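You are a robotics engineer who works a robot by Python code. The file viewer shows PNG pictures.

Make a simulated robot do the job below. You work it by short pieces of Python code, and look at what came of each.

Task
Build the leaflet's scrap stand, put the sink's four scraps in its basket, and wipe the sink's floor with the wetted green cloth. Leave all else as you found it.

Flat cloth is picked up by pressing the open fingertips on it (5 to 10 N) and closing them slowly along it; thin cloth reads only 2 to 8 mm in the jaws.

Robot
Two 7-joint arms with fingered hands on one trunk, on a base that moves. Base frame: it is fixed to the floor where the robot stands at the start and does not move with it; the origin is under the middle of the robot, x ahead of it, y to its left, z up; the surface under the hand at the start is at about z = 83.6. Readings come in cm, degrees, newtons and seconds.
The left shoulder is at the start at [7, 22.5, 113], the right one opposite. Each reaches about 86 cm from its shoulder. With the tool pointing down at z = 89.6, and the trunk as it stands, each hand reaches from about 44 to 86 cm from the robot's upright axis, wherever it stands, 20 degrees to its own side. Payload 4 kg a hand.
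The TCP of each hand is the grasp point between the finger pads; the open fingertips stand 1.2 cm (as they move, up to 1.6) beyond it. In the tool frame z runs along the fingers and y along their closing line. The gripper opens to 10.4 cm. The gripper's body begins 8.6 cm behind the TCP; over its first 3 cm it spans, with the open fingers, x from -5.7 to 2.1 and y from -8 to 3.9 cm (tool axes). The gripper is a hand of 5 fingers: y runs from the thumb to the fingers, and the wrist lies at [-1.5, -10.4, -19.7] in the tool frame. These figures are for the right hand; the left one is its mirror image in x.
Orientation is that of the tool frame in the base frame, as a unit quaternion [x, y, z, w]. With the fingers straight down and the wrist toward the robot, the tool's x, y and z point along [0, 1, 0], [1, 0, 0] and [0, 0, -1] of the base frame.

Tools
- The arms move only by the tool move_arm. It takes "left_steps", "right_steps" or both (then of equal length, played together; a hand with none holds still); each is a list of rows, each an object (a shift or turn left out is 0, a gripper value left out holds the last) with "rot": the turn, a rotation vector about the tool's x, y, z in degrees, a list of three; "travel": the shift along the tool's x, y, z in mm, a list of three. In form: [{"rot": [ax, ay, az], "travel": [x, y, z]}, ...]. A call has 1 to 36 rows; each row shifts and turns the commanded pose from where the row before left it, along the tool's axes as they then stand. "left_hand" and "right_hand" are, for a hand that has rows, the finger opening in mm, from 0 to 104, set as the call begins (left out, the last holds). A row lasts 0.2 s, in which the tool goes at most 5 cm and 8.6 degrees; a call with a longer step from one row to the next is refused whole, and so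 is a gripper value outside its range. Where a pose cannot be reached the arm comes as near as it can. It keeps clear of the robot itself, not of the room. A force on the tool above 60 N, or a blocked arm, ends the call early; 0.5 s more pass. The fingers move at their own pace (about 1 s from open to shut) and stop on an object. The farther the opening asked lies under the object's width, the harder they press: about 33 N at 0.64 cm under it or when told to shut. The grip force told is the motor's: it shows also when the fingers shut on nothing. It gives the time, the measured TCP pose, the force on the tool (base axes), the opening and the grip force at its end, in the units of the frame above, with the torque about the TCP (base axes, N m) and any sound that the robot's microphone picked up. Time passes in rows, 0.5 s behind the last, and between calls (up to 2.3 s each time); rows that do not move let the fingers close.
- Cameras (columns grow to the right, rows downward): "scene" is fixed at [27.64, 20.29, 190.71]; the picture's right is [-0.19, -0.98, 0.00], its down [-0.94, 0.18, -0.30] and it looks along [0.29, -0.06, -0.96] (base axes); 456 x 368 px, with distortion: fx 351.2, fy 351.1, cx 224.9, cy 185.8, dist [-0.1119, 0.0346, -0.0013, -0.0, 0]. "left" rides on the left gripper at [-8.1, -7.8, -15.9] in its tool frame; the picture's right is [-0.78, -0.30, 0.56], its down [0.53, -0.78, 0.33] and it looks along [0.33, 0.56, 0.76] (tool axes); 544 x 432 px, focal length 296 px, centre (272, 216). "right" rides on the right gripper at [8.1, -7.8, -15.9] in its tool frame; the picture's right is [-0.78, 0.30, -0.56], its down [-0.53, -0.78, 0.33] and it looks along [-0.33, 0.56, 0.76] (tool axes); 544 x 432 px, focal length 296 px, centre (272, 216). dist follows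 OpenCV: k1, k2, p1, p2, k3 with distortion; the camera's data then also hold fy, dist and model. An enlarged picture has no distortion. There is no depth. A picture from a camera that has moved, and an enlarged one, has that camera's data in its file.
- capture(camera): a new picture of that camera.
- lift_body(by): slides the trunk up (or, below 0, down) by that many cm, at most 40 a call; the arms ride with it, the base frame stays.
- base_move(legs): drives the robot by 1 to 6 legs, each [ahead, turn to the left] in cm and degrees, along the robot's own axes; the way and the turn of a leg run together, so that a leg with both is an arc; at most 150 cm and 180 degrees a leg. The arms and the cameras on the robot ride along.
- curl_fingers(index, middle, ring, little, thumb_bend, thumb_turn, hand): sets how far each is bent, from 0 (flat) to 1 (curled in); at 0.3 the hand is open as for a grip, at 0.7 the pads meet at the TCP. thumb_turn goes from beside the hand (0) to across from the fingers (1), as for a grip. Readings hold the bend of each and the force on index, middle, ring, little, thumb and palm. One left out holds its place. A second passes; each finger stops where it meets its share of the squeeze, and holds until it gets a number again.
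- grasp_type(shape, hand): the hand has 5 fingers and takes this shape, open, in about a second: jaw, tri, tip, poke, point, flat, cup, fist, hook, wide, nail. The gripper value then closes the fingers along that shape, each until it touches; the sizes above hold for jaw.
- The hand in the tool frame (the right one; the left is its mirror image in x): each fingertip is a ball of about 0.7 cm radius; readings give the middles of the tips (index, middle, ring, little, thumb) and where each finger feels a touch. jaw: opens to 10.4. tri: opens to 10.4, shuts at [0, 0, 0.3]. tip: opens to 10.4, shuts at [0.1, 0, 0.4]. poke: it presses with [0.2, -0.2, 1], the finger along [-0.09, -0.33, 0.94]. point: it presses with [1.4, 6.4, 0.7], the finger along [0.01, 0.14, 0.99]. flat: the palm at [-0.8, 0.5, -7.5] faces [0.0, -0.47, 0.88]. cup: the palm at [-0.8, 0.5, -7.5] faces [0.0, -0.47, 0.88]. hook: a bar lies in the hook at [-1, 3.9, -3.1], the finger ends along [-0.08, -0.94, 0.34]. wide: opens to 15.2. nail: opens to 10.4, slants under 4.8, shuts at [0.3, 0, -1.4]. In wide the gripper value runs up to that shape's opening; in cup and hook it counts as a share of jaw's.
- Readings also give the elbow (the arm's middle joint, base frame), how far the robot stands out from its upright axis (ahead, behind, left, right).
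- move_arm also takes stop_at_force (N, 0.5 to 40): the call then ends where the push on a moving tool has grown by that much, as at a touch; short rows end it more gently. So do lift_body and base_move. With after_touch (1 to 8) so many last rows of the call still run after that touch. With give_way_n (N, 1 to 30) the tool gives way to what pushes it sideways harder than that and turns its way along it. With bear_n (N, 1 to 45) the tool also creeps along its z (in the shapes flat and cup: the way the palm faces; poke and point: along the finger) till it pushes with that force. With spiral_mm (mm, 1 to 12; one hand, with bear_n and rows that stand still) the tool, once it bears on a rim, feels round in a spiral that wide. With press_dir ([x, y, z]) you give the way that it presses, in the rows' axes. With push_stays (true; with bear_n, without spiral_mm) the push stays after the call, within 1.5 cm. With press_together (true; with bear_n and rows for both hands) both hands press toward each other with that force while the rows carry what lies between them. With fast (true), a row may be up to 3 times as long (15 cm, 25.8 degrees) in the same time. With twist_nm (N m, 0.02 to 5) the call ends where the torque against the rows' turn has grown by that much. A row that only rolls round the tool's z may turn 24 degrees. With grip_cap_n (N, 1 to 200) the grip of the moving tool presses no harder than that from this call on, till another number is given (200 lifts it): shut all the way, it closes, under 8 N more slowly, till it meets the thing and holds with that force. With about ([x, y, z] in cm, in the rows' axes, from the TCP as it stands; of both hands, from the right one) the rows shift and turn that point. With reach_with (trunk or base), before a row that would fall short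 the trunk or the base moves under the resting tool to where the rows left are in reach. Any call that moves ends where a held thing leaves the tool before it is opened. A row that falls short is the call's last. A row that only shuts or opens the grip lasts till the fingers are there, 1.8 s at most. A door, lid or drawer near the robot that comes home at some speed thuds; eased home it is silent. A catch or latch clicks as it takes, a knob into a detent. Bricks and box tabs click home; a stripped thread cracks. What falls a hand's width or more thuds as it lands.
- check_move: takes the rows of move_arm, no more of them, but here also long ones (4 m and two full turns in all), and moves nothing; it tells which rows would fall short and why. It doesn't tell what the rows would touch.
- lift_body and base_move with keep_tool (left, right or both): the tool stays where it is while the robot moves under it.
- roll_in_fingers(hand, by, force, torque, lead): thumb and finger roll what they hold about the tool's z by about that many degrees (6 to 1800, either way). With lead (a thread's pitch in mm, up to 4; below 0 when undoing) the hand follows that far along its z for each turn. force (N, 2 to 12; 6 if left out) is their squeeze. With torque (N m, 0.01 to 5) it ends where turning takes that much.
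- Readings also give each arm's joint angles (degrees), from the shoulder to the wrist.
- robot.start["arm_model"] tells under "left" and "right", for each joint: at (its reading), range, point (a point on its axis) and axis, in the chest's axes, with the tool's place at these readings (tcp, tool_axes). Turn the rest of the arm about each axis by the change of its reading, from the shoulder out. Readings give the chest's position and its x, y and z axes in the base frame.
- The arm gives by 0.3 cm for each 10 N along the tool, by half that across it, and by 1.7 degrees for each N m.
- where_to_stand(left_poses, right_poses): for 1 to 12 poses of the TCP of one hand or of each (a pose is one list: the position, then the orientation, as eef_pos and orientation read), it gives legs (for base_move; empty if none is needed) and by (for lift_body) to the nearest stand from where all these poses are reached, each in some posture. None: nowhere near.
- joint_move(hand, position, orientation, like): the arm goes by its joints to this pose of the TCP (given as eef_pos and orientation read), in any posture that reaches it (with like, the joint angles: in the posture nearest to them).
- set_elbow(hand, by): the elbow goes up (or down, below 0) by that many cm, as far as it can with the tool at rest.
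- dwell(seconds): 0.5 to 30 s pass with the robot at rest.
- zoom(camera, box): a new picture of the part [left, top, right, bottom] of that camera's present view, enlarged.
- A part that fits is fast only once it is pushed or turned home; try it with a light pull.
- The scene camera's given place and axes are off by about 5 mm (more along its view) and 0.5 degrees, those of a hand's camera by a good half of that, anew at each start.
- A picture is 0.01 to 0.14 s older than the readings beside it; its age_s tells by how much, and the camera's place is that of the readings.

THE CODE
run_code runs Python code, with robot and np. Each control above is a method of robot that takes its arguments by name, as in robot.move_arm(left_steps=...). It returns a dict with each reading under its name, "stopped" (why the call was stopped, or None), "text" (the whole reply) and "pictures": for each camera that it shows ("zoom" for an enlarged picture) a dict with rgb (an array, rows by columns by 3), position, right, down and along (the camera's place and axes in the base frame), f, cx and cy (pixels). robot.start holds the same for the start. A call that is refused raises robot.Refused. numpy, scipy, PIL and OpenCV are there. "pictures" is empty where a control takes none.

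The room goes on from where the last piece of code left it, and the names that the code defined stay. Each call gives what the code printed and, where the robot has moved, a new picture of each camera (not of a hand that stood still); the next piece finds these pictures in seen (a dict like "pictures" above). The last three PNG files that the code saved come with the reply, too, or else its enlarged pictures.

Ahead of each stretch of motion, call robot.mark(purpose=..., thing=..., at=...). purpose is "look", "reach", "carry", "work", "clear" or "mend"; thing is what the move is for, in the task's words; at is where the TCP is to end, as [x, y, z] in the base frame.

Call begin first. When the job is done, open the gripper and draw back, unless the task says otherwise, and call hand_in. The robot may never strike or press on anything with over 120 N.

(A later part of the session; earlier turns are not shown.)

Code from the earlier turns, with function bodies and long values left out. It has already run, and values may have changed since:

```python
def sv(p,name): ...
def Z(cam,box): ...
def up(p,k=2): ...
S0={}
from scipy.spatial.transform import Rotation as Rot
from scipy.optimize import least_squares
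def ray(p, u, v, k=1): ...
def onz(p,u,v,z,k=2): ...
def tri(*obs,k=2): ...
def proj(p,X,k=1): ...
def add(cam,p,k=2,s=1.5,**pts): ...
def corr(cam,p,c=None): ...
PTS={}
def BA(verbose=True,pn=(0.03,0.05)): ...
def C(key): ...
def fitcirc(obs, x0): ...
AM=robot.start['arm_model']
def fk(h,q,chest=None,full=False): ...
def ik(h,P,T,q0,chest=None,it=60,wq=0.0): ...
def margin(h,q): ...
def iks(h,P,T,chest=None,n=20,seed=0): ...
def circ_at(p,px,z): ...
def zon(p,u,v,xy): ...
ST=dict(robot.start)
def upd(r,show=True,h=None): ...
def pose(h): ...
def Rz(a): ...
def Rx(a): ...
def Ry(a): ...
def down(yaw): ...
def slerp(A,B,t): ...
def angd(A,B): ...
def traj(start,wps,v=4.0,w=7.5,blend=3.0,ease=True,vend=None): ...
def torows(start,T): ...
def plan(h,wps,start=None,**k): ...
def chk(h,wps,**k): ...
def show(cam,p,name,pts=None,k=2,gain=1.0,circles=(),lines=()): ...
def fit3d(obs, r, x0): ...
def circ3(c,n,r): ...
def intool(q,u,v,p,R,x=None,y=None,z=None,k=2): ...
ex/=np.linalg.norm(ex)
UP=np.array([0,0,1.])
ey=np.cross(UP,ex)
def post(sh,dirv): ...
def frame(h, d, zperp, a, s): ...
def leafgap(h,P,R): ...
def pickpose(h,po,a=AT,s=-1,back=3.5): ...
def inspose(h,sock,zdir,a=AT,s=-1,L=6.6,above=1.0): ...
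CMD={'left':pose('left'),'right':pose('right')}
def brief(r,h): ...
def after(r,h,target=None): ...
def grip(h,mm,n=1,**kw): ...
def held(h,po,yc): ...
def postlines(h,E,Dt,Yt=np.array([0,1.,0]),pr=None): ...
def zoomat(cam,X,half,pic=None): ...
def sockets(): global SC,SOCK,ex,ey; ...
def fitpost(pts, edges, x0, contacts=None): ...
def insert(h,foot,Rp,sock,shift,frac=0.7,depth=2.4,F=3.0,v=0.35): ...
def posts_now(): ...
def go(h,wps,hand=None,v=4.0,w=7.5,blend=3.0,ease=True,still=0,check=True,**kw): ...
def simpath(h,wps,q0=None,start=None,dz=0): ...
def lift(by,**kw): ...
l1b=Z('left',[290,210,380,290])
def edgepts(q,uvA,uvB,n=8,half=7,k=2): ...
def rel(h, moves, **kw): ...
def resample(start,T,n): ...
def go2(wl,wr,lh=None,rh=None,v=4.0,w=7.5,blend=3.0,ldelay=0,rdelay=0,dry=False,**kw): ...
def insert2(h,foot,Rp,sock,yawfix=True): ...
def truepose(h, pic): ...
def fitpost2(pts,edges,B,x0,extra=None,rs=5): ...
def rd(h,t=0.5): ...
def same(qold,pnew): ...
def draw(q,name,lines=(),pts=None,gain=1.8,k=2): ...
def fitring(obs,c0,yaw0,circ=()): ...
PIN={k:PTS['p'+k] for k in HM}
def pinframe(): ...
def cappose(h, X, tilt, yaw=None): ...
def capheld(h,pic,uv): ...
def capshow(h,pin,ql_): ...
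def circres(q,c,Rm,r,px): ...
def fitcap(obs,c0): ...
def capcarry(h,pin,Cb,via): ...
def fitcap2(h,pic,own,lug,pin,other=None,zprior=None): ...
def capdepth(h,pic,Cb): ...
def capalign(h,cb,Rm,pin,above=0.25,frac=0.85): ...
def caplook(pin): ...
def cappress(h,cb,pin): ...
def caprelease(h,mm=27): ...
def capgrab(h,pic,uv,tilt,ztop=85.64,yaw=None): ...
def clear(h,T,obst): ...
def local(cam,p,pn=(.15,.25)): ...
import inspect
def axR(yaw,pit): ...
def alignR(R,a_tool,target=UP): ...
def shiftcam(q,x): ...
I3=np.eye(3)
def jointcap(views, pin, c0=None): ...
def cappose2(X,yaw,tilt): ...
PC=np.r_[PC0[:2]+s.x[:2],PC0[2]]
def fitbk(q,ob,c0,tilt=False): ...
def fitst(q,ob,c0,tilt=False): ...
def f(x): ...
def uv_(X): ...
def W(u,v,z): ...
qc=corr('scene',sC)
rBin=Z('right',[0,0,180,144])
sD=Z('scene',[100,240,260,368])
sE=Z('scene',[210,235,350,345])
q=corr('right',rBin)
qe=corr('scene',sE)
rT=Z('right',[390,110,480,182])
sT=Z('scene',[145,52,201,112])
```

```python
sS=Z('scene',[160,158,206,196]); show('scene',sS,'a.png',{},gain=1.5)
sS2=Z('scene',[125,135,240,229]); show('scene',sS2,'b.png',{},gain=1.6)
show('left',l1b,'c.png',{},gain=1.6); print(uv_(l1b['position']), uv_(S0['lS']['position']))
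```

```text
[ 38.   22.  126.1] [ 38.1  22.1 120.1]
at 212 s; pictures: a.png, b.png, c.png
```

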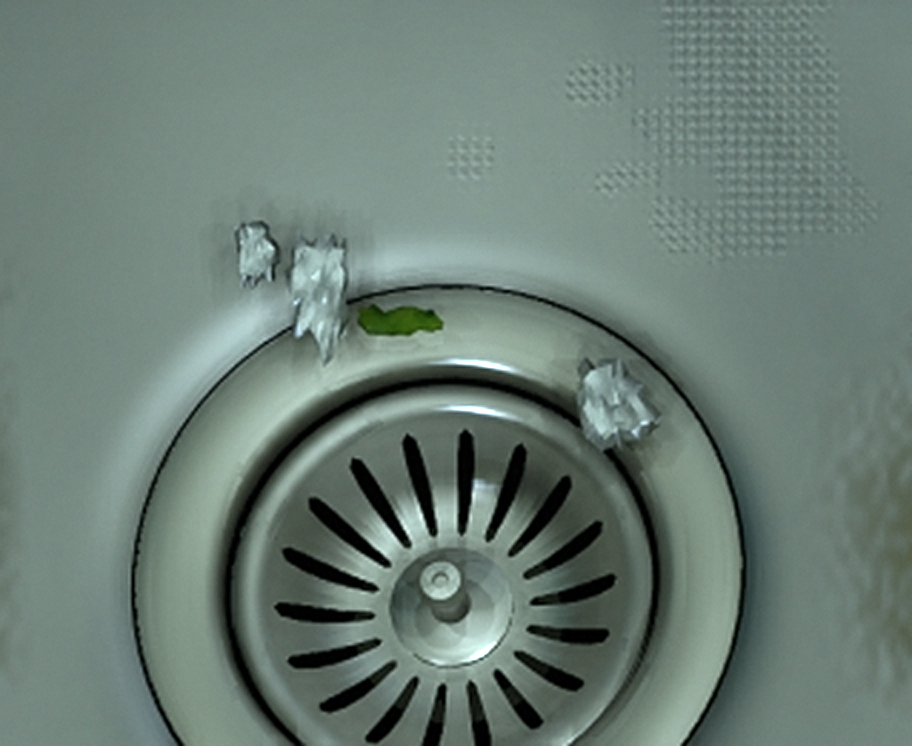

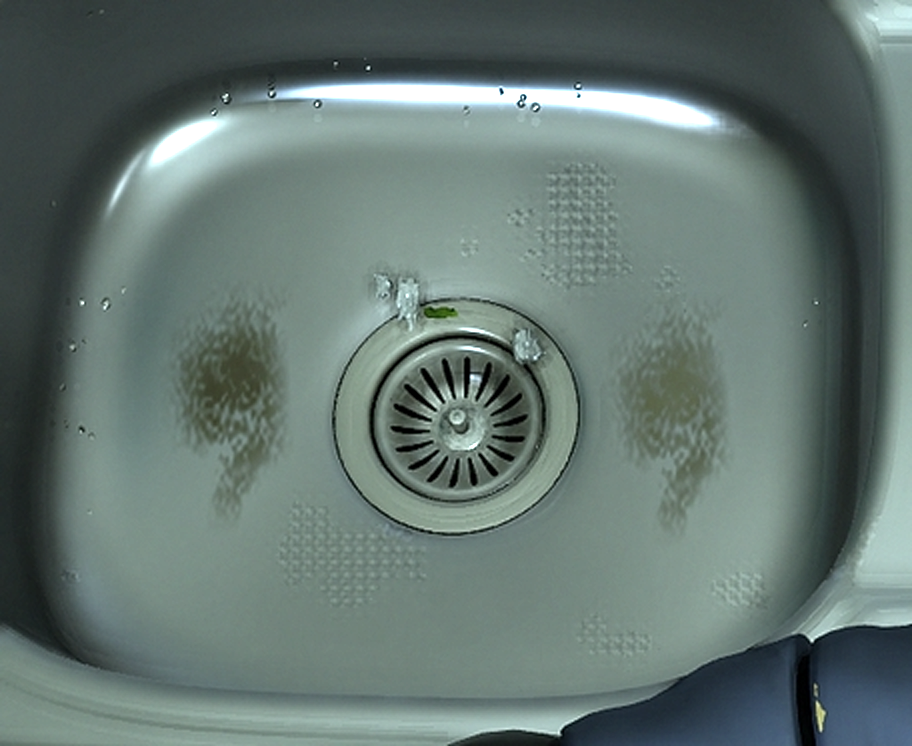

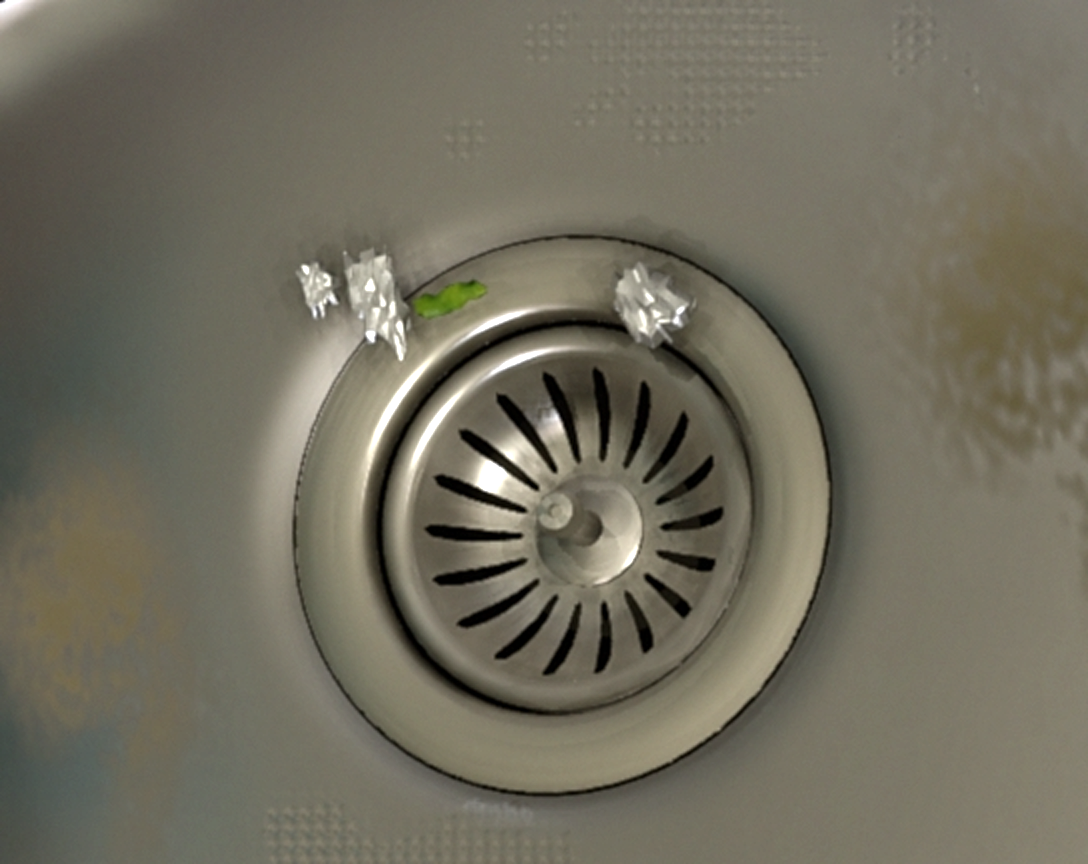

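```python
CY=np.degrees(np.arctan2(ex[1],ex[0])); print(CY)
def dn(yaw,tilt=0,roll=0):
    # tool down, counter-frame yaw; tilt>0: fingers point forward (wrist toward the robot), about tool x; roll about tool y
    R=down(yaw+CY); return R@Rot.from_rotvec(np.radians([-tilt,0,0])).as_matrix()@Rot.from_rotvec(np.radians([0,roll,0])).as_matrix()
def sim(h,wps,q0,start,base,zc,verbose=True):
    b=np.r_[base[:2],0]; Rb_=Rz(base[2]); q=np.array(q0,float); out=[];E=[];Wr=[]
    for P,R in traj(start,wps,v=2.5,w=6):
        q,e=ik(h,Rb_.T@(P-b),Rb_.T@R,q,[0,0,zc]); pts=fk(h,q,[0,0,zc],True)[2]; out.append(np.r_[q,e]); E.append(uv_(Rb_@pts[3]+b)); Wr.append(uv_(P+R@np.array([1.5 if h=='left' else -1.5,-10.4,-19.7])))
    Q=np.array(out);E=np.array(E)
    if verbose: print('  min',Q.min(0)[:7].round(),'max',Q.max(0)[:7].round(),'end',Q[-1,:7].round(),'err',round(Q[:,7].max(),2),'elbow',E[-1],'vmax',E[:,1].max(),'wrist',Wr[-1])
    return Q[-1,:7]
def fkw(h,q,base,zc):
    P,R=fk(h,q,[0,0,zc]); Rb_=Rz(base[2]); return Rb_@P+np.r_[base[:2],0],Rb_@R
print(dn(0,20)[:,2],dn(0,0,20)[:,2])
ql0=np.array(AM['left']['at']); qr0=np.array(AM['right']['at'])
for phi in (-15,0,10):
  for zc in (110,):
    base=np.r_[W(0,26,0)[:2],phi+CY]; print('phi',phi,'zc',zc)
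    st=fkw('left',ql0,base,zc)
    q=sim('left',[(W(62,44,88),dn(0)),(W(65,46,66),dn(0))],ql0,st,base,zc)
    q2=sim('left',[(W(60,42,92),dn(0)),(W(50,12,103),dn(-35)),(W(48,0,98),dn(-45))],q,(W(65,46,66),dn(0)),base,zc)
    q3=sim('left',[(W(70,68,100),dn(10)),(W(75,70.5,85.5),dn(10))],ql0,st,base,zc)
    st=fkw('right',qr0,base,zc)
    for az in (30,45): q4=sim('right',[(W(82,44.6,94),dn(az,50))],qr0,st,base,zc)
```

```text
-13.168857412954786
[ 0.33 -0.08 -0.94] [ 0.08  0.33 -0.94]
phi -15 zc 110
  min [  24.   41.  -35.   89.   25. -114.   46.] max [ 60.  53. -28. 122.  51. -59.  48.] end [ 24.  46. -35.  89.  25. -59.  46.] err 0.0 elbow [29.1 65.1 88.8] vmax 67.5 wrist [54.6 47.5 85.7]
  min [  24.   -3.  -55.   90.   25. -113.   40.] max [ 72.  52. -28. 119.  45. -61.  49.] end [ 72.  -3. -55.  90.  40. -98.  40.] err 0.01 elbow [ 42.2  34.5 100.9] vmax 67.2 wrist [ 41.7   8.4 117.7]
  min [  47.   42.  -30.   60.   47. -114.   10.] max [ 61.  64. -16. 122.  54. -68.  48.] end [ 47.  56. -19.  60.  47. -68.  10.] err 0.0 elbow [34.2 68.2 98.6] vmax 70.9 wrist [ 64.5  70.2 105.2]
  min [  55.  -23.  -99.   23.  -52. -115.   47.] max [ 80.  49. -24. 136.  60. -10. 142.] end [ 80. -23. -99.  23. -52. -12. 142.] err 11.2 elbow [ 32.8   9.2 104.6] vmax 9.2 wrist [63.9 32.4 98.7]
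  min [  55.  -23.  -89.   24.   25. -114.  -94.] max [ 80.  50. -24. 136. 164.  -5.  54.] end [ 80. -23. -88.  24. 164.  -8. -85.] err 8.96 elbow [ 32.9   9.2 105. ] vmax 9.2 wrist [67.7 28.1 98.7]
phi 0 zc 110
  min [  40.   27.  -49.   74.   24. -113.   38.] max [ 61.  40. -32. 121.  50. -58.  48.] end [ 40.  27. -49.  74.  24. -58.  38.] err 0.0 elbow [27.4 62.4 87.9] vmax 68.7 wrist [54.6 47.5 85.7]
  min [  40.  -20.  -58.   74.   24. -105.   32.] max [ 76.  32. -42. 105.  44. -60.  43.] end [ 75. -20. -58.  74.  41. -89.  32.] err 0.01 elbow [ 36.6  35.4 103.2] vmax 64.6 wrist [ 41.7   8.4 117.7]
  min [  61.   32.  -34.   39.   42. -114.    4.] max [ 72.  45. -30. 121.  52. -63.  47.] end [ 68.  32. -34.  39.  42. -63.   4.] err 0.0 elbow [ 34.1  65.3 101.1] vmax 71.0 wrist [ 64.5  70.2 105.2]
  min [  55.  -23.  -72.    8.  -20. -114.   -9.] max [ 77.  50. -24. 136.  75.   6.  54.] end [ 77. -23. -72.   8.  75.   6.  -9.] err 0.66 elbow [ 36.   18.2 104.2] vmax 18.2 wrist [63.9 32.4 98.7]
  min [  54.  -22.  -75.   16.   27. -114.  -88.] max [ 75.  50. -13. 136. 109.  -6.  53.] end [ 70. -22. -13.  18.  93. -20. -88.] err 2.9 elbow [ 36.1  16.4 101.3] vmax 16.4 wrist [67.7 28.1 98.7]
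phi 10 zc 110
  min [  48.   14.  -55.   62.   25. -114.   33.] max [ 61.  39. -32. 121.  51. -54.  48.] end [ 48.  14. -55.  62.  25. -54.  33.] err 0.0 elbow [26.2 59.9 89. ] vmax 73.1 wrist [54.6 47.5 85.7]
  min [ 48. -23. -96.  64.  26. -99.  31.] max [109.  19. -49.  95.  87. -56.  43.] end [108. -23. -96.  64.  87. -56.  43.] err 3.38 elbow [ 33.2  39.8 119.2] vmax 62.9 wrist [ 41.7   8.4 117.7]
  min [  62.   13.  -61.   13.   42. -113.   -5.] max [ 83.  40. -31. 120.  61. -53.  47.] end [ 80.  17. -61.  21.  61. -53.   1.] err 1.13 elbow [ 32.8  63.  105.6] vmax 73.5 wrist [ 64.5  70.2 105.2]
  min [  54.   -2.  -49.   44.  -10. -114.   42.] max [ 63.  50. -24. 136.  60. -15.  53.] end [ 63.  -2. -44.  44. -10. -15.  47.] err 0.01 elbow [39.8 12.9 96.2] vmax 12.9 wrist [63.9 32.4 98.7]
  min [  53.    4. -106.   34.   28. -113.    3.] max [ 84.  50. -24. 136.  78.  12.  53.] end [  84.    4. -106.   34.   74.   12.   25.] err 0.01 elbow [ 43.1  10.4 105.9] vmax 10.4 wrist [67.7 28.1 98.7]
at 212 s; pictures: none, as the robot has not moved
```

```python
def toc(X): X=np.atleast_2d(X); return np.c_[X[:,:2]@ex[:2],X[:,:2]@ey[:2],X[:,2]]
def segd(P,a,b):
    a=np.array(a,float);b=np.array(b,float);t=np.clip(((P-a)@(b-a))/((b-a)@(b-a)),0,1); return np.linalg.norm(P-a-t[:,None]*(b-a),axis=1)
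def rrect(P,c,hw,r):
    d=np.abs(P[:,:2]-c)-(np.array(hw)-r); return np.linalg.norm(np.maximum(d,0),axis=1)+np.minimum(d.max(1),0)-r
SPOUT=[(84.5,44.2,84),(84.5,44.2,107),(82.5,44.1,110),(79,44,110.3),(70.4,43.8,107.3)]
def env(P):
    z=P[:,2]; D={}
    ins=-rrect(P,(59,43.15),(17.4,19.45),9)-np.clip(83.7-z,0,20)*0.09   # >0 inside the basin
    dz=z-83.8; out=np.maximum(28.3-P[:,0],0)
    D['rim']=np.where(ins>0,np.where(dz>0,np.hypot(ins,dz),ins),np.where(out>0,np.hypot(out,np.maximum(dz,0)),dz))
    D['wallL']=np.where(np.abs(P[:,0]-26)<8,77.5,79.4)-P[:,1]; D['wallB']=90-P[:,0]
    D['stand']=np.hypot(np.maximum(np.hypot(P[:,0]-48,P[:,1]+.4)-7.6,0),np.maximum(z-97.3,0))
    D['teal']=np.hypot(np.maximum(np.abs(rrect(P,(76,70.5),(13.4,8.2),2.5)+np.clip(92-z,0,8)*.1)-.4,0),np.maximum(z-92,0))
    D['tap']=np.minimum(np.min([segd(P,a,b) for a,b in zip(SPOUT,SPOUT[1:])],0)-1.3,segd(P,(82.3,44.5,89.6),(86,44.2,89.6))-1.8)
    t=np.clip((P[:,0]-70.2)*.5+(z-84)*.866,0,31); D['leaf']=np.linalg.norm(P-np.c_[70.2+.5*t,np.clip(P[:,1],-22.7,19.3),84+.866*t],axis=1)
    return D
HB={'cam':((8.1,-7.8,-15.9),2.4),'brk':((4.5,-8.5,-16),1.3),'mcpI':((1.0,3.0,-7.3),1.3),'mcpL':((-4.6,2,-7.5),1.3),'pipL':((-4,2.2,-4.5),1.0),'pipI':((0,3,-3.6),1.0),'then':((0.3,-4.5,-8.5),2.1),'palm':((-.3,-2,-11),2.6),'palmL':((-3.4,-2,-11),2.4),'heel':((-1.5,-6.5,-15),3.4)}
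def bodypts(h,q,base,zc):
    P,R,pts,_=fk(h,q,[0,0,zc],True); Rb_=Rz(base[2]); b=np.r_[base[:2],0]; m=np.array([1 if h=='right' else -1,1,1])
    L=[(k,P+R@(np.array(v)*m),r_) for k,(v,r_) in HB.items()]+[('wrist',pts[5],3.8),('elbow',pts[3],5.0)]+[('fore',pts[5]+(pts[3]-pts[5])*t,3.8+.5*t) for t in np.linspace(.1,.9,8)]+[('upper',pts[3]+(pts[1]-pts[3])*t,5) for t in (.3,.6)]
    return [l[0] for l in L],toc(np.array([Rb_@l[1]+b for l in L])),np.array([l[2] for l in L])
def sim(h,wps,q0,start,base,zc,lim=6,verbose=True):
    b=np.r_[base[:2],0]; Rb_=Rz(base[2]); q=np.array(q0,float); out=[]; best={}
    if start is None: start=fkw(h,q,base,zc)
    for P,R in traj(start,wps,v=2.5,w=6):
        q,e=ik(h,Rb_.T@(P-b),Rb_.T@R,q,[0,0,zc]); out.append(np.r_[q,e]); N,X,rr=bodypts(h,q,base,zc)
        for k,d in env(X).items():
            i=np.argmin(d-rr)
            if (d-rr)[i]<best.get(k,(lim,))[0]: best[k]=(round(float((d-rr)[i]),1),N[i])
    Q=np.array(out); rg=np.array(AM[h]['range']); mg=np.minimum(Q[:,:7]-rg[:,0],rg[:,1]-Q[:,:7]).min(0)
    if verbose: print('  end',Q[-1,:7].round(),'lim',{int(i+1):round(float(mg[i])) for i in np.where(mg<12)[0]},'err',round(Q[:,7].max(),2),'elbow',X[N.index('elbow')].round(),best)
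    return Q[-1,:7]
b0=np.array([0,0,0.]); qlc=np.array(ST['left_joint angles']); qrc=np.array(ST['right_joint angles'])
Ltrav=(np.array([50,14,107.]),down(-15))
qL=sim('left',[(pose('left')[0]+[0,0,6],pose('left')[1]),Ltrav],qlc,None,b0,119)
for phi in (-10,-3,5):
    base=np.r_[W(.5,27,0)[:2],phi+CY]; print('phi',phi, uv_(fkw('left',qL,base,119)[0]))
    for yaw in (0,-45,-80):
        q=sim('left',[(W(60,45,95),dn(yaw)),(W(65,46,80),dn(yaw)),(W(65,46,66),dn(yaw))],qL,None,base,119)
    q2=sim('left',[(W(61,42,92),dn(-40)),(W(50,14,104),dn(-45,15)),(W(48,1,99),dn(-50,20))],q,None,base,119)
    for zc in (119,110): q3=sim('left',[(W(55,40,106),dn(-10)),(W(66,66,103),dn(10)),(W(73,70,96),dn(10)),(W(74,70,85.5),dn(10))],q2,None,base,zc)
```

```text
end [ 76.  46. -58. 122.  62. -92.  52.] lim {} err 0.01 elbow [ 20.  51. 114.] {'stand': (3.5, 'pipI')}
phi -10 [ 52.2  32.1 107. ]
  end [ 41.  40. -71.  71.  23. -42.  63.] lim {} err 0.0 elbow [ 32.  64. 100.] {'wallL': (0.6, 'elbow'), 'rim': (4.6, 'fore')}
  end [ 41.  39. -62.  57.  86. -33. -38.] lim {} err 0.0 elbow [33. 64. 99.] {'wallL': (-1.2, 'elbow'), 'tap': (5.1, 'mcpL'), 'rim': (3.9, 'fore'), 'teal': (5.6, 'wrist')}
  end [ 50.  26. -55.  23. 103. -61. -97.] lim {} err 0.01 elbow [ 37.  56. 100.] {'wallL': (0.3, 'elbow'), 'tap': (4.6, 'mcpL'), 'rim': (2.5, 'wrist'), 'teal': (1.7, 'wrist')}
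  end [ 64.   6. -73. 102.  25. -69.  50.] lim {} err 0.01 elbow [ 41.  44. 105.] {'rim': (3.3, 'wrist'), 'teal': (2.3, 'wrist'), 'wallL': (0.8, 'elbow'), 'stand': (5.1, 'pipI')}
  end [ 52.  55. -48.  57.  56. -51.  20.] lim {} err 0.0 elbow [ 32.  71. 108.] {'stand': (5.3, 'pipI'), 'wallL': (-3.8, 'elbow'), 'teal': (2.3, 'mcpL'), 'rim': (4.3, 'pipI')}
  end [ 58.  57. -43.  63.  55. -64.  19.] lim {6: 8} err 0.01 elbow [ 33.  72. 101.] {'stand': (-1.0, 'pipL'), 'wallL': (-2.1, 'elbow'), 'teal': (2.3, 'mcpL'), 'rim': (4.3, 'pipI')}
phi -3 [ 51.2  38.4 107. ]
  end [ 45.  30. -73.  63.  25. -41.  57.] lim {} err 0.0 elbow [31. 63. 99.] {'wallL': (1.1, 'elbow'), 'rim': (4.0, 'fore')}
  end [ 45.  28. -61.  47.  85. -36. -44.] lim {} err 0.0 elbow [31. 62. 99.] {'wallL': (-0.6, 'elbow'), 'tap': (5.6, 'mcpL'), 'rim': (4.2, 'fore'), 'teal': (5.6, 'wrist')}
  end [  57.   11.  -61.    5.  108.  -64. -105.] lim {4: 3} err 2.05 elbow [ 37.  52. 102.] {'wallL': (-0.4, 'elbow'), 'tap': (4.7, 'mcpL'), 'rim': (3.1, 'wrist'), 'teal': (1.7, 'wrist')}
  end [ 82. -23. -92.   2. 146. -67. -52.] lim {2: 0, 4: 0} err 18.49 elbow [ 37.  33. 115.] {'rim': (1.7, 'mcpL'), 'teal': (2.0, 'wrist'), 'tap': (-3.9, 'heel')}
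  end [  73.  -23. -147.    2.   79.  -85.   65.] lim {2: 0, 3: 0, 4: 0, 5: 0} err 36.89 elbow [ 36.  34. 109.] {'tap': (2.7, 'pipL'), 'leaf': (2.4, 'cam')}
  end [  81.  -23. -147.    2.   83.  -89.   58.] lim {2: 0, 3: 0, 4: 0, 5: 0, 6: 9} err 36.79 elbow [ 37.  34. 104.] {'leaf': (0.3, 'cam'), 'tap': (2.7, 'pipL'), 'rim': (5.4, 'pipI')}
phi 5 [ 49.1  45.3 107. ]
  end [ 49.  18. -75.  52.  29. -38.  49.] lim {} err 0.0 elbow [29. 60. 99.] {'wallL': (-1.7, 'elbow'), 'rim': (3.7, 'fore')}
  end [ 51.  12. -60.  30.  87. -40. -56.] lim {} err 0.01 elbow [31. 58. 99.] {'wallL': (-2.0, 'elbow'), 'tap': (5.9, 'mcpL'), 'rim': (4.5, 'mcpL'), 'teal': (5.6, 'wrist')}
  end [ 55.  10. -66.  22. 104. -60. -95.] lim {} err 4.71 elbow [ 32.  56. 101.] {'wallL': (-2.4, 'elbow'), 'tap': (4.9, 'palmL'), 'rim': (4.1, 'wrist'), 'teal': (2.2, 'wrist')}
  end [ 72. -10. -82.  89.  32. -58.  49.] lim {} err 0.0 elbow [ 37.  45. 109.] {'rim': (4.8, 'wrist'), 'teal': (4.9, 'wrist'), 'wallL': (2.5, 'elbow'), 'stand': (5.1, 'pipI')}
  end [ 70.  27. -63.  31.  61. -47.   9.] lim {} err 0.0 elbow [ 33.  66. 110.] {'stand': (5.3, 'pipI'), 'wallL': (-2.5, 'elbow'), 'teal': (2.3, 'mcpL'), 'rim': (4.3, 'pipI')}
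  end [ 76.  31. -61.  41.  58. -58.  12.] lim {} err 0.01 elbow [ 32.  68. 104.] {'stand': (-1.0, 'pipL'), 'wallL': (-1.3, 'elbow'), 'teal': (2.3, 'mcpL'), 'rim': (4.3, 'pipI')}
at 212 s; pictures: none, as the robot has not moved
```

```python
pl,Rl=pose('left'); Ltrav=(np.array([45,-10,106.]),Rl)
qL=sim('left',[(pl+[0,0,5],Rl),Ltrav],qlc,None,b0,119)
v0=21
def sweep(bases,ql,qr,zc,lim=9):
    best={}
    for b in bases:
        for h,q in(('left',ql),('right',qr)):
            N,X,rr=bodypts(h,q,b,zc)
            for k,d in env(X).items():
                i=np.argmin(d-rr)
                if (d-rr)[i]<best.get(k,(lim,))[0]: best[k]=(round(float((d-rr)[i]),1),h,N[i],round(b[2]-CY))
            best['umin']=min(best.get('umin',0),round((X[:,0]-rr).min()))
    print(best)
B=lambda v,phi,u=0:np.r_[W(u,v,0)[:2],phi+CY]
sweep([B(0,a) for a in range(13,91,6)]+[B(v,90) for v in range(0,v0+1,3)]+[B(v0,a) for a in range(90,-26,-5)],qL,qrc,119)
for phi in (-25,-15):
    base=B(v0,phi); print('phi',phi, uv_(fkw('left',qL,base,119)[0]),uv_(fkw('right',qrc,base,119)[0]))
    for yaw in (20,-70,-35,0):
        q=sim('left',[(W(52,22,105),dn(yaw/2-20)),(W(62,43,92),dn(yaw)),(W(65,46,80),dn(yaw)),(W(65,46,66),dn(yaw))],qL,None,base,119)
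    q2=sim('left',[(W(62,43,92),dn(0)),(W(52,14,105),dn(-25)),(W(48,1,103),dn(-35)),(W(48,1,98),dn(-35))],q,None,base,119)
    q3=sim('left',[(W(48,1,104),dn(-35)),(W(58,40,106),dn(0)),(W(68,66,103),dn(15)),(W(74,70,96),dn(15)),(W(75,70,85.5),dn(15))],q2,None,base,119)
    q4=sim('left',[(W(74,70,104),dn(15)),(W(62,52,104),dn(0)),(W(60,46,90),dn(0))],q3,None,base,119)
for phi in (15,22):
  base=B(v0,phi)
  for zc in (119,112):
    print('tap phi',phi,zc); sim('right',[(W(66,26,102),dn(45,30)),(W(82,44.6,94),dn(38,50))],qrc,None,base,zc)
    sim('left',[(W(62,44,88),dn(0))],q4,None,base,zc)
```

```text
end [ 80.  10. -68. 110.  57. -90.  51.] lim {} err 0.01 elbow [ 32.  35. 114.] {'stand': (3.3, 'pipI')}
{'umin': -32, 'stand': (8.2, 'right', 'pipI', -5), 'wallL': (4.5, 'right', 'mcpL', 90)}
phi -25 [ 36.6  -7.1 106. ] [ 30.5 -21.9 102.9]
  end [ 34.  63. -74.  81.  20. -47.  99.] lim {4: 12, 6: 10} err 0.0 elbow [ 37.  60. 105.] {}
  end [ 32.  57. -58.  47. 129. -47. -92.] lim {} err 0.0 elbow [ 37.  58. 103.] {'wallL': (5.4, 'elbow'), 'tap': (3.9, 'palmL'), 'rim': (2.8, 'wrist'), 'teal': (2.2, 'wrist')}
  end [ 29.  66. -68.  68. 104. -14. -30.] lim {} err 0.01 elbow [ 36.  62. 106.] {'wallL': (4.4, 'elbow'), 'tap': (5.6, 'mcpL'), 'rim': (4.9, 'mcpL')}
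  end [ 31.  66. -73.  79.  21. -31.  82.] lim {4: 12} err 0.0 elbow [ 36.  61. 106.] {'wallL': (5.2, 'elbow')}
  end [ 70.  25. -70. 113.  42. -93.  66.] lim {} err 0.0 elbow [ 47.  37. 109.] {'wallL': (5.2, 'elbow'), 'stand': (3.3, 'pipI')}
  end [ 49.  80. -66.  53.  83. -36.  19.] lim {} err 0.0 elbow [ 35.  65. 115.] {'stand': (4.7, 'pipI'), 'wallL': (2.8, 'elbow'), 'tap': (5.4, 'pipI'), 'teal': (2.2, 'mcpL'), 'rim': (4.3, 'pipI')}
  end [ 54.  95. -74. 119.  47. -51.  68.] lim {} err 0.0 elbow [ 29.  69. 120.] {'rim': (5.7, 'pipI'), 'wallL': (2.6, 'elbow'), 'teal': (2.8, 'mcpL'), 'tap': (5.4, 'mcpI')}
phi -15 [ 40.9  -0.3 106. ] [ 37.5 -16.  102.9]
  end [ 40.  49. -72.  73.  21. -50.  87.] lim {6: 12} err 0.0 elbow [ 33.  60. 102.] {'rim': (5.4, 'fore')}
  end [ 41.  41. -51.  35. 108. -56. -89.] lim {} err 0.0 elbow [ 35.  56. 100.] {'wallL': (5.7, 'elbow'), 'tap': (3.9, 'palmL'), 'rim': (2.8, 'wrist'), 'teal': (2.2, 'wrist')}
  end [ 36.  52. -62.  61.  88. -25. -28.] lim {} err 0.0 elbow [ 32.  61. 102.] {'wallL': (3.8, 'elbow'), 'tap': (5.6, 'mcpL'), 'rim': (4.9, 'mcpL')}
  end [ 37.  52. -69.  73.  27. -35.  63.] lim {} err 0.0 elbow [ 32.  62. 102.] {'wallL': (4.9, 'elbow'), 'rim': (5.2, 'fore')}
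  end [ 72.  13. -73. 103.  42. -89.  62.] lim {} err 0.0 elbow [ 44.  38. 110.] {'wallL': (5.0, 'elbow'), 'stand': (3.3, 'pipI')}
  end [ 55.  61. -54.  46.  67. -46.  14.] lim {} err 0.0 elbow [ 34.  64. 110.] {'stand': (4.7, 'pipI'), 'wallL': (1.8, 'elbow'), 'tap': (5.4, 'pipI'), 'teal': (2.2, 'mcpL'), 'rim': (4.3, 'pipI')}
  end [ 50.  77. -62. 113.  46. -61.  60.] lim {} err 0.0 elbow [ 28.  70. 114.] {'rim': (5.7, 'pipI'), 'wallL': (1.7, 'elbow'), 'teal': (2.8, 'mcpL'), 'tap': (5.4, 'mcpI')}
tap phi 15 119
  end [ 64.  -7. -40.  18.   4.   9.  28.] lim {} err 0.01 elbow [ 40.  14. 106.] {'stand': (-0.8, 'elbow'), 'tap': (0.9, 'pipI')}
  end [ 65.  23. -70.  79.  42. -65.  41.] lim {} err 0.01 elbow [ 26.  62. 106.] {'wallL': (-2.7, 'elbow')}
tap phi 15 112
  end [ 65.  -0. -47.  37.   7.  -6.  34.] lim {} err 0.01 elbow [42. 11. 99.] {'stand': (-4.4, 'elbow'), 'tap': (0.9, 'pipI')}
  end [ 70.  23. -67.  82.  47. -72.  40.] lim {} err 0.01 elbow [ 27.  63. 102.] {'rim': (2.0, 'pipI'), 'wallL': (-2.7, 'elbow')}
tap phi 22 119
  end [ 54.   6. -35.  42.  -6.  -3.  37.] lim {} err 0.01 elbow [ 41.  11. 101.] {'stand': (-2.2, 'elbow'), 'tap': (0.9, 'pipI')}
  end [ 67.  12. -72.  70.  43. -63.  36.] lim {} err 0.0 elbow [ 24.  60. 107.] {'wallL': (-4.8, 'mcpL')}
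tap phi 22 112
  end [ 59.  12. -44.  52.   1. -13.  41.] lim {} err 0.0 elbow [44.  8. 96.] {'stand': (-5.0, 'elbow'), 'tap': (0.9, 'pipI')}
  end [ 72.  12. -69.  74.  47. -70.  36.] lim {} err 0.0 elbow [ 25.  61. 103.] {'rim': (1.9, 'pipI'), 'wallL': (-4.8, 'mcpL')}
at 212 s; pictures: none, as the robot has not moved
```

```python
pl,Rl=pose('left'); CMD['left']=(pl,Rl)
r=go('left',[(pl+[0,0,5],Rl),(np.array([45,-10,106.]),Rl)],v=3,blend=2)
lDone=Z('left',[230,170,470,362]); show('left',lDone,'a.png',{},gain=1.8)
print(ST['stands out'],ST['robot x, y, heading'])
sweep([B(0,a) for a in range(13,91,6)]+[B(v,90) for v in range(0,v0+1,3)]+[B(v0,a) for a in range(90,-21,-5)],np.array(ST['left_joint angles']),np.array(ST['right_joint angles']),ST['chest position'][2])
```

```text
t=213.1 left pos=[45.15, -10.03, 105.92] F=[-0.1, -1.0, -1.1] T=[0.0, 0.04, 0.04] w=2.25 gf=0.0 ff=[0.0, 0.0, 0.1, 0.0, 0.0, 0.0] q=[79.6, 10.0, -67.7, 109.4, 56.4, -90.4, 50.2] elbow=[39.46, 26.44, 113.97] chest=[0.11, -0.07, 119.11]
  err [ 0.15 -0.03 -0.08] 0.11 rows 5
[52.4, 27.0, 33.1, 60.0] [-0.08, -0.01, 0.3]
{'umin': -31, 'stand': (8.3, 'right', 'pipI', 19), 'wallL': (4.5, 'right', 'mcpL', 90)}
at 213 s; pictures: scene, left, a.png
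```

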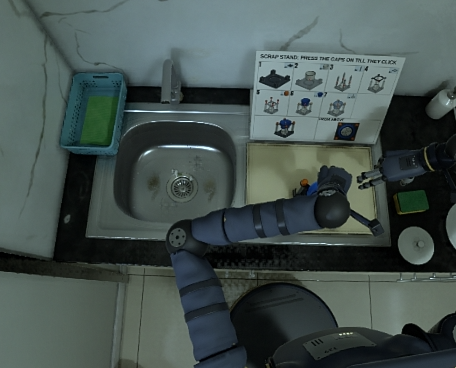

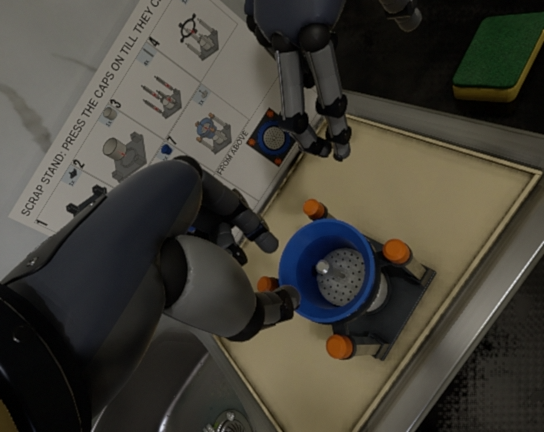

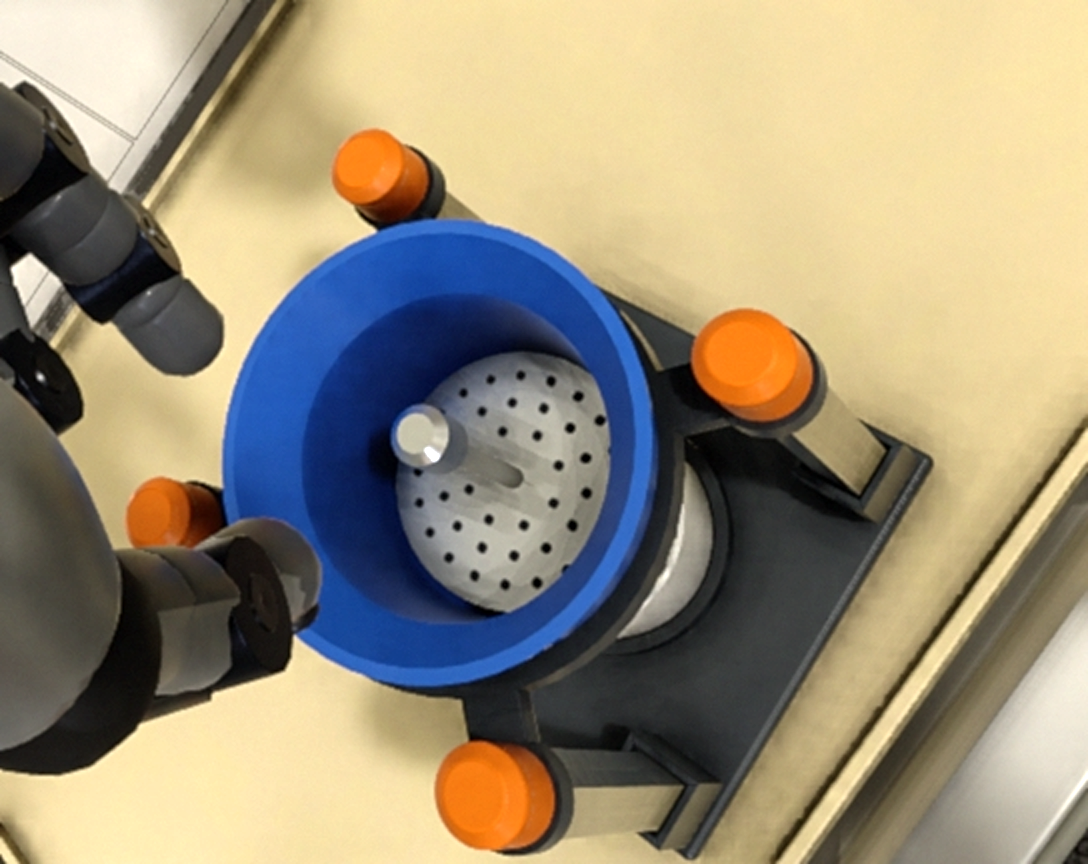

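```python
q=corr('left',lDone)
cbk,Rmb=fitbk(q,{'ro':[(223,460),(290,290),(450,220),(590,280),(655,440),(590,610),(420,684),(290,620)],'ri':[(450,235),(240,470),(638,440),(425,667)],'ki':[(303,470),(350,345),(470,296),(570,345),(470,620)]},np.r_[PC[:2],97],True)
cs,Rm=fitst(q,{'d':[(397,490),(440,385),(520,352),(580,365),(430,572),(490,608)],'kt':[(398,432),(422,410),(441,432),(419,456)]},np.r_[PC[:2],96.5],True)
robot.mark(purpose='reach',thing='scraps',at=list(W(63,40,67)))
r=robot.base_move(legs=[[0,76.5],[21,0],[0,-110]]); upd(r,False); brief(r,'left'); brief(r,'right'); print(ST['robot x, y, heading'],ST['chest axes'])
bx=ST['robot x, y, heading']; print(uv_([bx[0],bx[1],0]),bx[2]-CY)
```

```text
rim centre [ 46.67 -11.36  96.5   -0.75  -1.9 ] [-0.7 -0.7 -0.5 -0.3 -0.1  0.3 -0.5  0.8  0.1  1.   0.1 -0.2 -0.3  0.4  0.7  0.4 -0.1 -0.1 -0.2]
knob centre [ 46.15 -11.47  96.98   0.17  -0.55] [-0.1  0.1  0.3 -0.  -0.   0.4 -1.  -0.9 -0.8 -1.   0.  -0.1]
t=222.7 left pos=[38.19, -11.2, 105.99] F=[-0.1, 0.0, 0.0] T=[0.02, 0.04, 0.01] w=2.25 gf=0.0 ff=[0.0, 0.0, 0.0, 0.1, 0.1, 0.0] q=[79.6, 10.0, -67.6, 109.3, 56.4, -90.4, 50.1] elbow=[51.88, 22.82, 114.01] chest=[4.46, 20.34, 119.01]
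t=222.7 right pos=[30.64, -25.36, 103.08] F=[-0.5, -0.7, -0.8] T=[0.03, 0.0, 0.0] w=10.3 gf=0.0 ff=[0.0, 0.1, 0.0, 0.0, 0.0, 0.1] q=[65.6, 67.8, -53.2, 107.5, 110.4, -78.8, -42.8] elbow=[-4.98, -35.43, 114.35] chest=[4.46, 20.34, 119.01]
[4.07, 20.13, -30.5] [[0.8615, -0.5078, -0.0002], [0.5078, 0.8615, -0.0001], [0.0003, 0.0, 1.0]]
[-0.6 20.5  0. ] -17.331142587045214
at 223 s; pictures: scene, right, left
```

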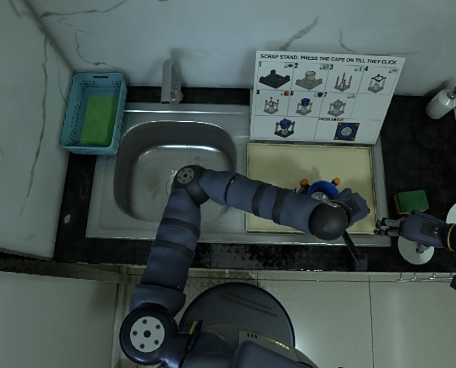

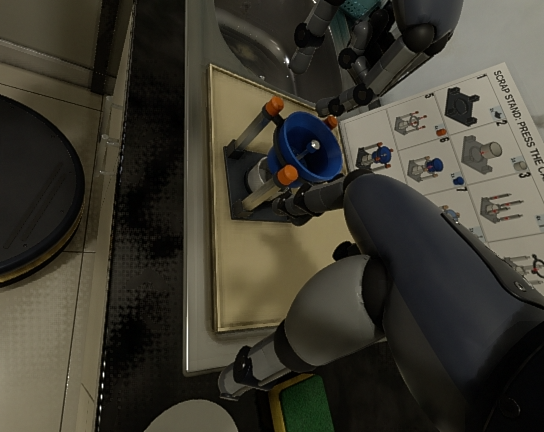

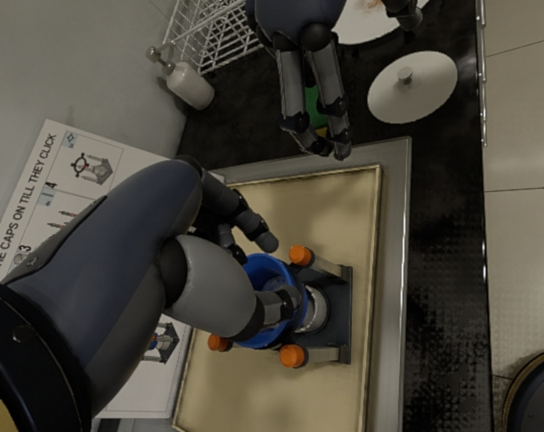

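```python
ra=Z('right',[190,40,390,200]); show('right',ra,'a.png',{**{k:np.r_[PIN[k][:2],97.2] for k in PIN},'trFL':PTS['trFL']},gain=1.8,lines=[circ3(np.r_[PC[:2],97.0],UP,4.7)])
la=Z('left',[170,150,470,390]); show('left',la,'b.png',{**{k:np.r_[PIN[k][:2],97.2] for k in PIN},'trFR':PTS['trFR']},gain=1.8,lines=[circ3(np.r_[PC[:2],97.0],UP,4.7)])
```

```text
at 223 s; pictures: a.png, b.png
```

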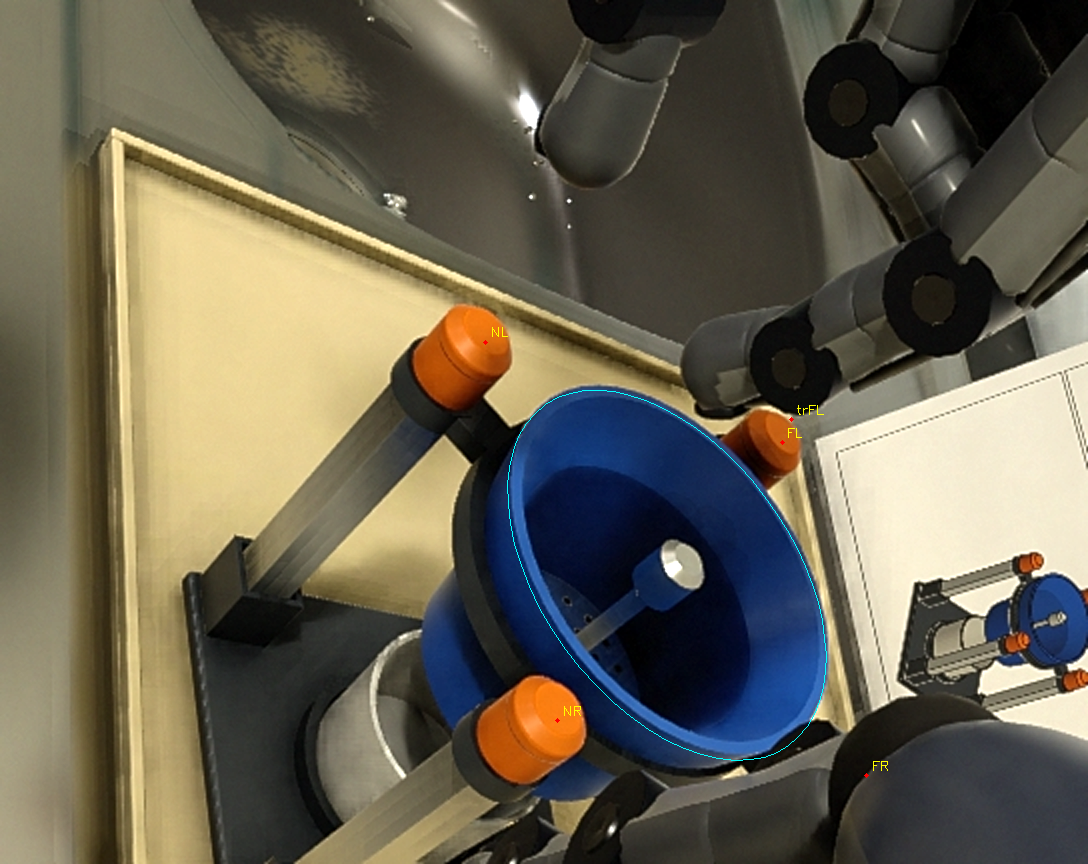

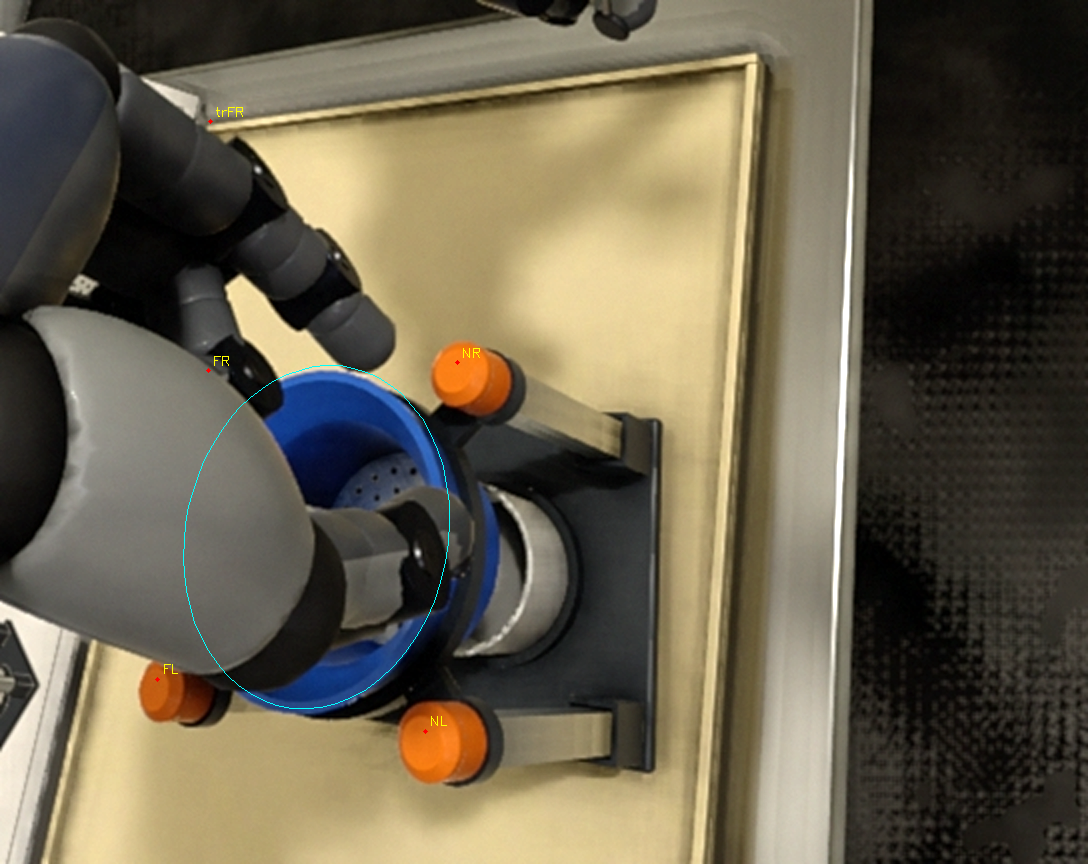

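```python
qS=corr('scene',sS); q1=corr('left',l1b)
SC={}
for k,a,b in [('A',(256,252),(316,289)),('B',(320,295),(378,300)),('Bn',(327,362),(402,358)),('C',(400,320),(450,299)),('C1',(359,321),(415,309)),('C2',(443,322),(487,288)),('D',(616,403),(655,303)),('knob',(439,580),(553,511))]:
    X=tri((qS,*a),(q1,*b)); X=X[0] if isinstance(X,tuple) else X; SC[k]=X; print(k,np.round(toc(X)[0],2))
def f(x):
    return [e for e in circres(qS,x[:3],I3,x[3],[(133,590),(200,410),(440,285),(640,358),(745,570),(700,725)])]+[e for e in circres(q1,x[:3],I3,x[3],[(295,540),(580,236),(831,490),(545,795),(360,700),(760,310)])]
s=least_squares(f,np.r_[W(58.8,43.4,64.5),5.9]); print(toc(s.x[:3]),s.x[3],np.round(s.fun,1)); DR=s.x[:3].copy()
```

```text
A [65.07 47.36 65.11]
B [64.34 46.05 64.98]
Bn [63.01 45.86 64.76]
C [63.93 44.51 64.77]
C1 [63.83 45.25 65.01]
C2 [63.97 43.7  64.61]
D [62.49 40.26 64.47]
knob [58.81 43.41 64.5 ]
[[58.88 43.41 64.54]] 5.8570248393807 [ 0.8  1.4 -5.9  0.8 -1.1  0.4 -1.1  3.1  1.4 -4.   3.7  0.7]
at 223 s; pictures: none, as the robot has not moved
```

```python
def BASE(): b=ST['robot x, y, heading']; c=ST['chest position']; return np.array([c[0],c[1],b[2]]),c[2]
def simn(h,wps,**k):
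    b,zc=BASE(); return sim(h,wps,ST[h+'_joint angles'],None,b,zc,**k)
b,zc=BASE(); print(fkw('left',ST['left_joint angles'],b,zc)[0],pose('left')[0])
for yaw in (0,25,50,80):
    print(yaw); q=simn('left',[(W(52,18,105),dn(yaw*.3-35)),(W(62,39,94),dn(yaw*.9)),(W(62.5,40.3,80),dn(yaw)),(W(62.5,40.3,64),dn(yaw))])
    sim('left',[(W(62,39,92),dn(yaw)),(W(53,14,104),dn(yaw*.4-20)),(W(48,1.5,102),dn(-30)),(W(48,1.5,96),dn(-30))],q,None,b,zc)
```

```text
[ 38.31 -11.23 105.92] [ 38.19 -11.2  105.99]
0
  end [ 33.  50. -69.  77.  17. -40.  74.] lim {} err 0.0 elbow [ 33.  59. 100.] {'rim': (2.8, 'fore')}
  end [ 69.  15. -73. 106.  38. -92.  67.] lim {} err 0.0 elbow [ 44.  38. 108.] {'rim': (3.7, 'fore'), 'stand': (1.3, 'pipI')}
25
  end [ 37.  45. -73.  76.  15. -59.  98.] lim {} err 0.0 elbow [ 34.  57. 100.] {'rim': (3.1, 'fore')}
  end [ 70.  16. -74. 106.  38. -92.  67.] lim {6: 9} err 0.0 elbow [ 44.  38. 108.] {'rim': (3.3, 'cam'), 'stand': (1.3, 'pipI')}
50
  end [ 41.  38. -73.  69.  21. -74. 115.] lim {6: 8} err 0.0 elbow [36. 53. 99.] {'rim': (2.7, 'cam')}
  end [ 71.  16. -75. 106.  39. -91.  68.] lim {6: 1} err 0.0 elbow [ 44.  38. 109.] {'rim': (2.7, 'cam'), 'stand': (1.3, 'pipI')}
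80
  end [ 52.  30. -88.  54.  42. -82. 136.] lim {6: 0} err 0.0 elbow [ 40.  47. 101.] {'rim': (2.8, 'wrist')}
  end [ 85.  18. -91. 106.  49. -81.  79.] lim {6: 0} err 0.0 elbow [ 46.  38. 116.] {'rim': (2.8, 'wrist'), 'stand': (1.3, 'pipI')}
at 223 s; pictures: none, as the robot has not moved
```

```python
robot.mark(purpose='reach',thing='scrap',at=list(W(65.1,47.4,64.3)))
r=robot.grasp_type(shape='nail',hand='left'); upd(r,False); CMD['left']=pose('left')
w=[(W(52,18,105),dn(-35)),(W(62,44,95),dn(-3)),(W(64.5,47.6,80),dn(0)),(W(65.0,47.6,68.5),dn(0))]
simn('left',w)
r=go('left',w,hand=24,v=4.2,blend=6)
print(ST['left_fingertips'])
lA=Z('left',[225,170,425,330]); show('left',lA,'a.png',SC,gain=1.7)
```

```text
end [ 35.  59. -66.  77.  30. -35.  62.] lim {} err 0.0 elbow [ 32.  63. 104.] {'wallL': (4.3, 'elbow'), 'tap': (5.3, 'mcpI')}
t=228.2 left pos=[74.22, 31.26, 68.43] F=[-1.5, 0.3, -0.6] T=[0.03, -0.01, -0.01] w=2.41 gf=0.1 ff=[0.0, 0.0, 0.0, 0.1, 0.0, 0.1] q=[35.1, 58.9, -66.5, 76.9, 30.7, -34.3, 61.9] elbow=[45.25, 53.64, 104.26] chest=[4.3, 20.22, 119.18]
  err [ 0.09 -0.28 -0.07] 0.25 rows 21
[[-0.16, 1.88, -1.38], [0.92, -0.4, -4.63], [2.48, -0.68, -5.51], [3.56, -0.96, -6.23], [-0.27, -2.0, -1.5]]
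at 228 s; pictures: scene, left, a.png
```

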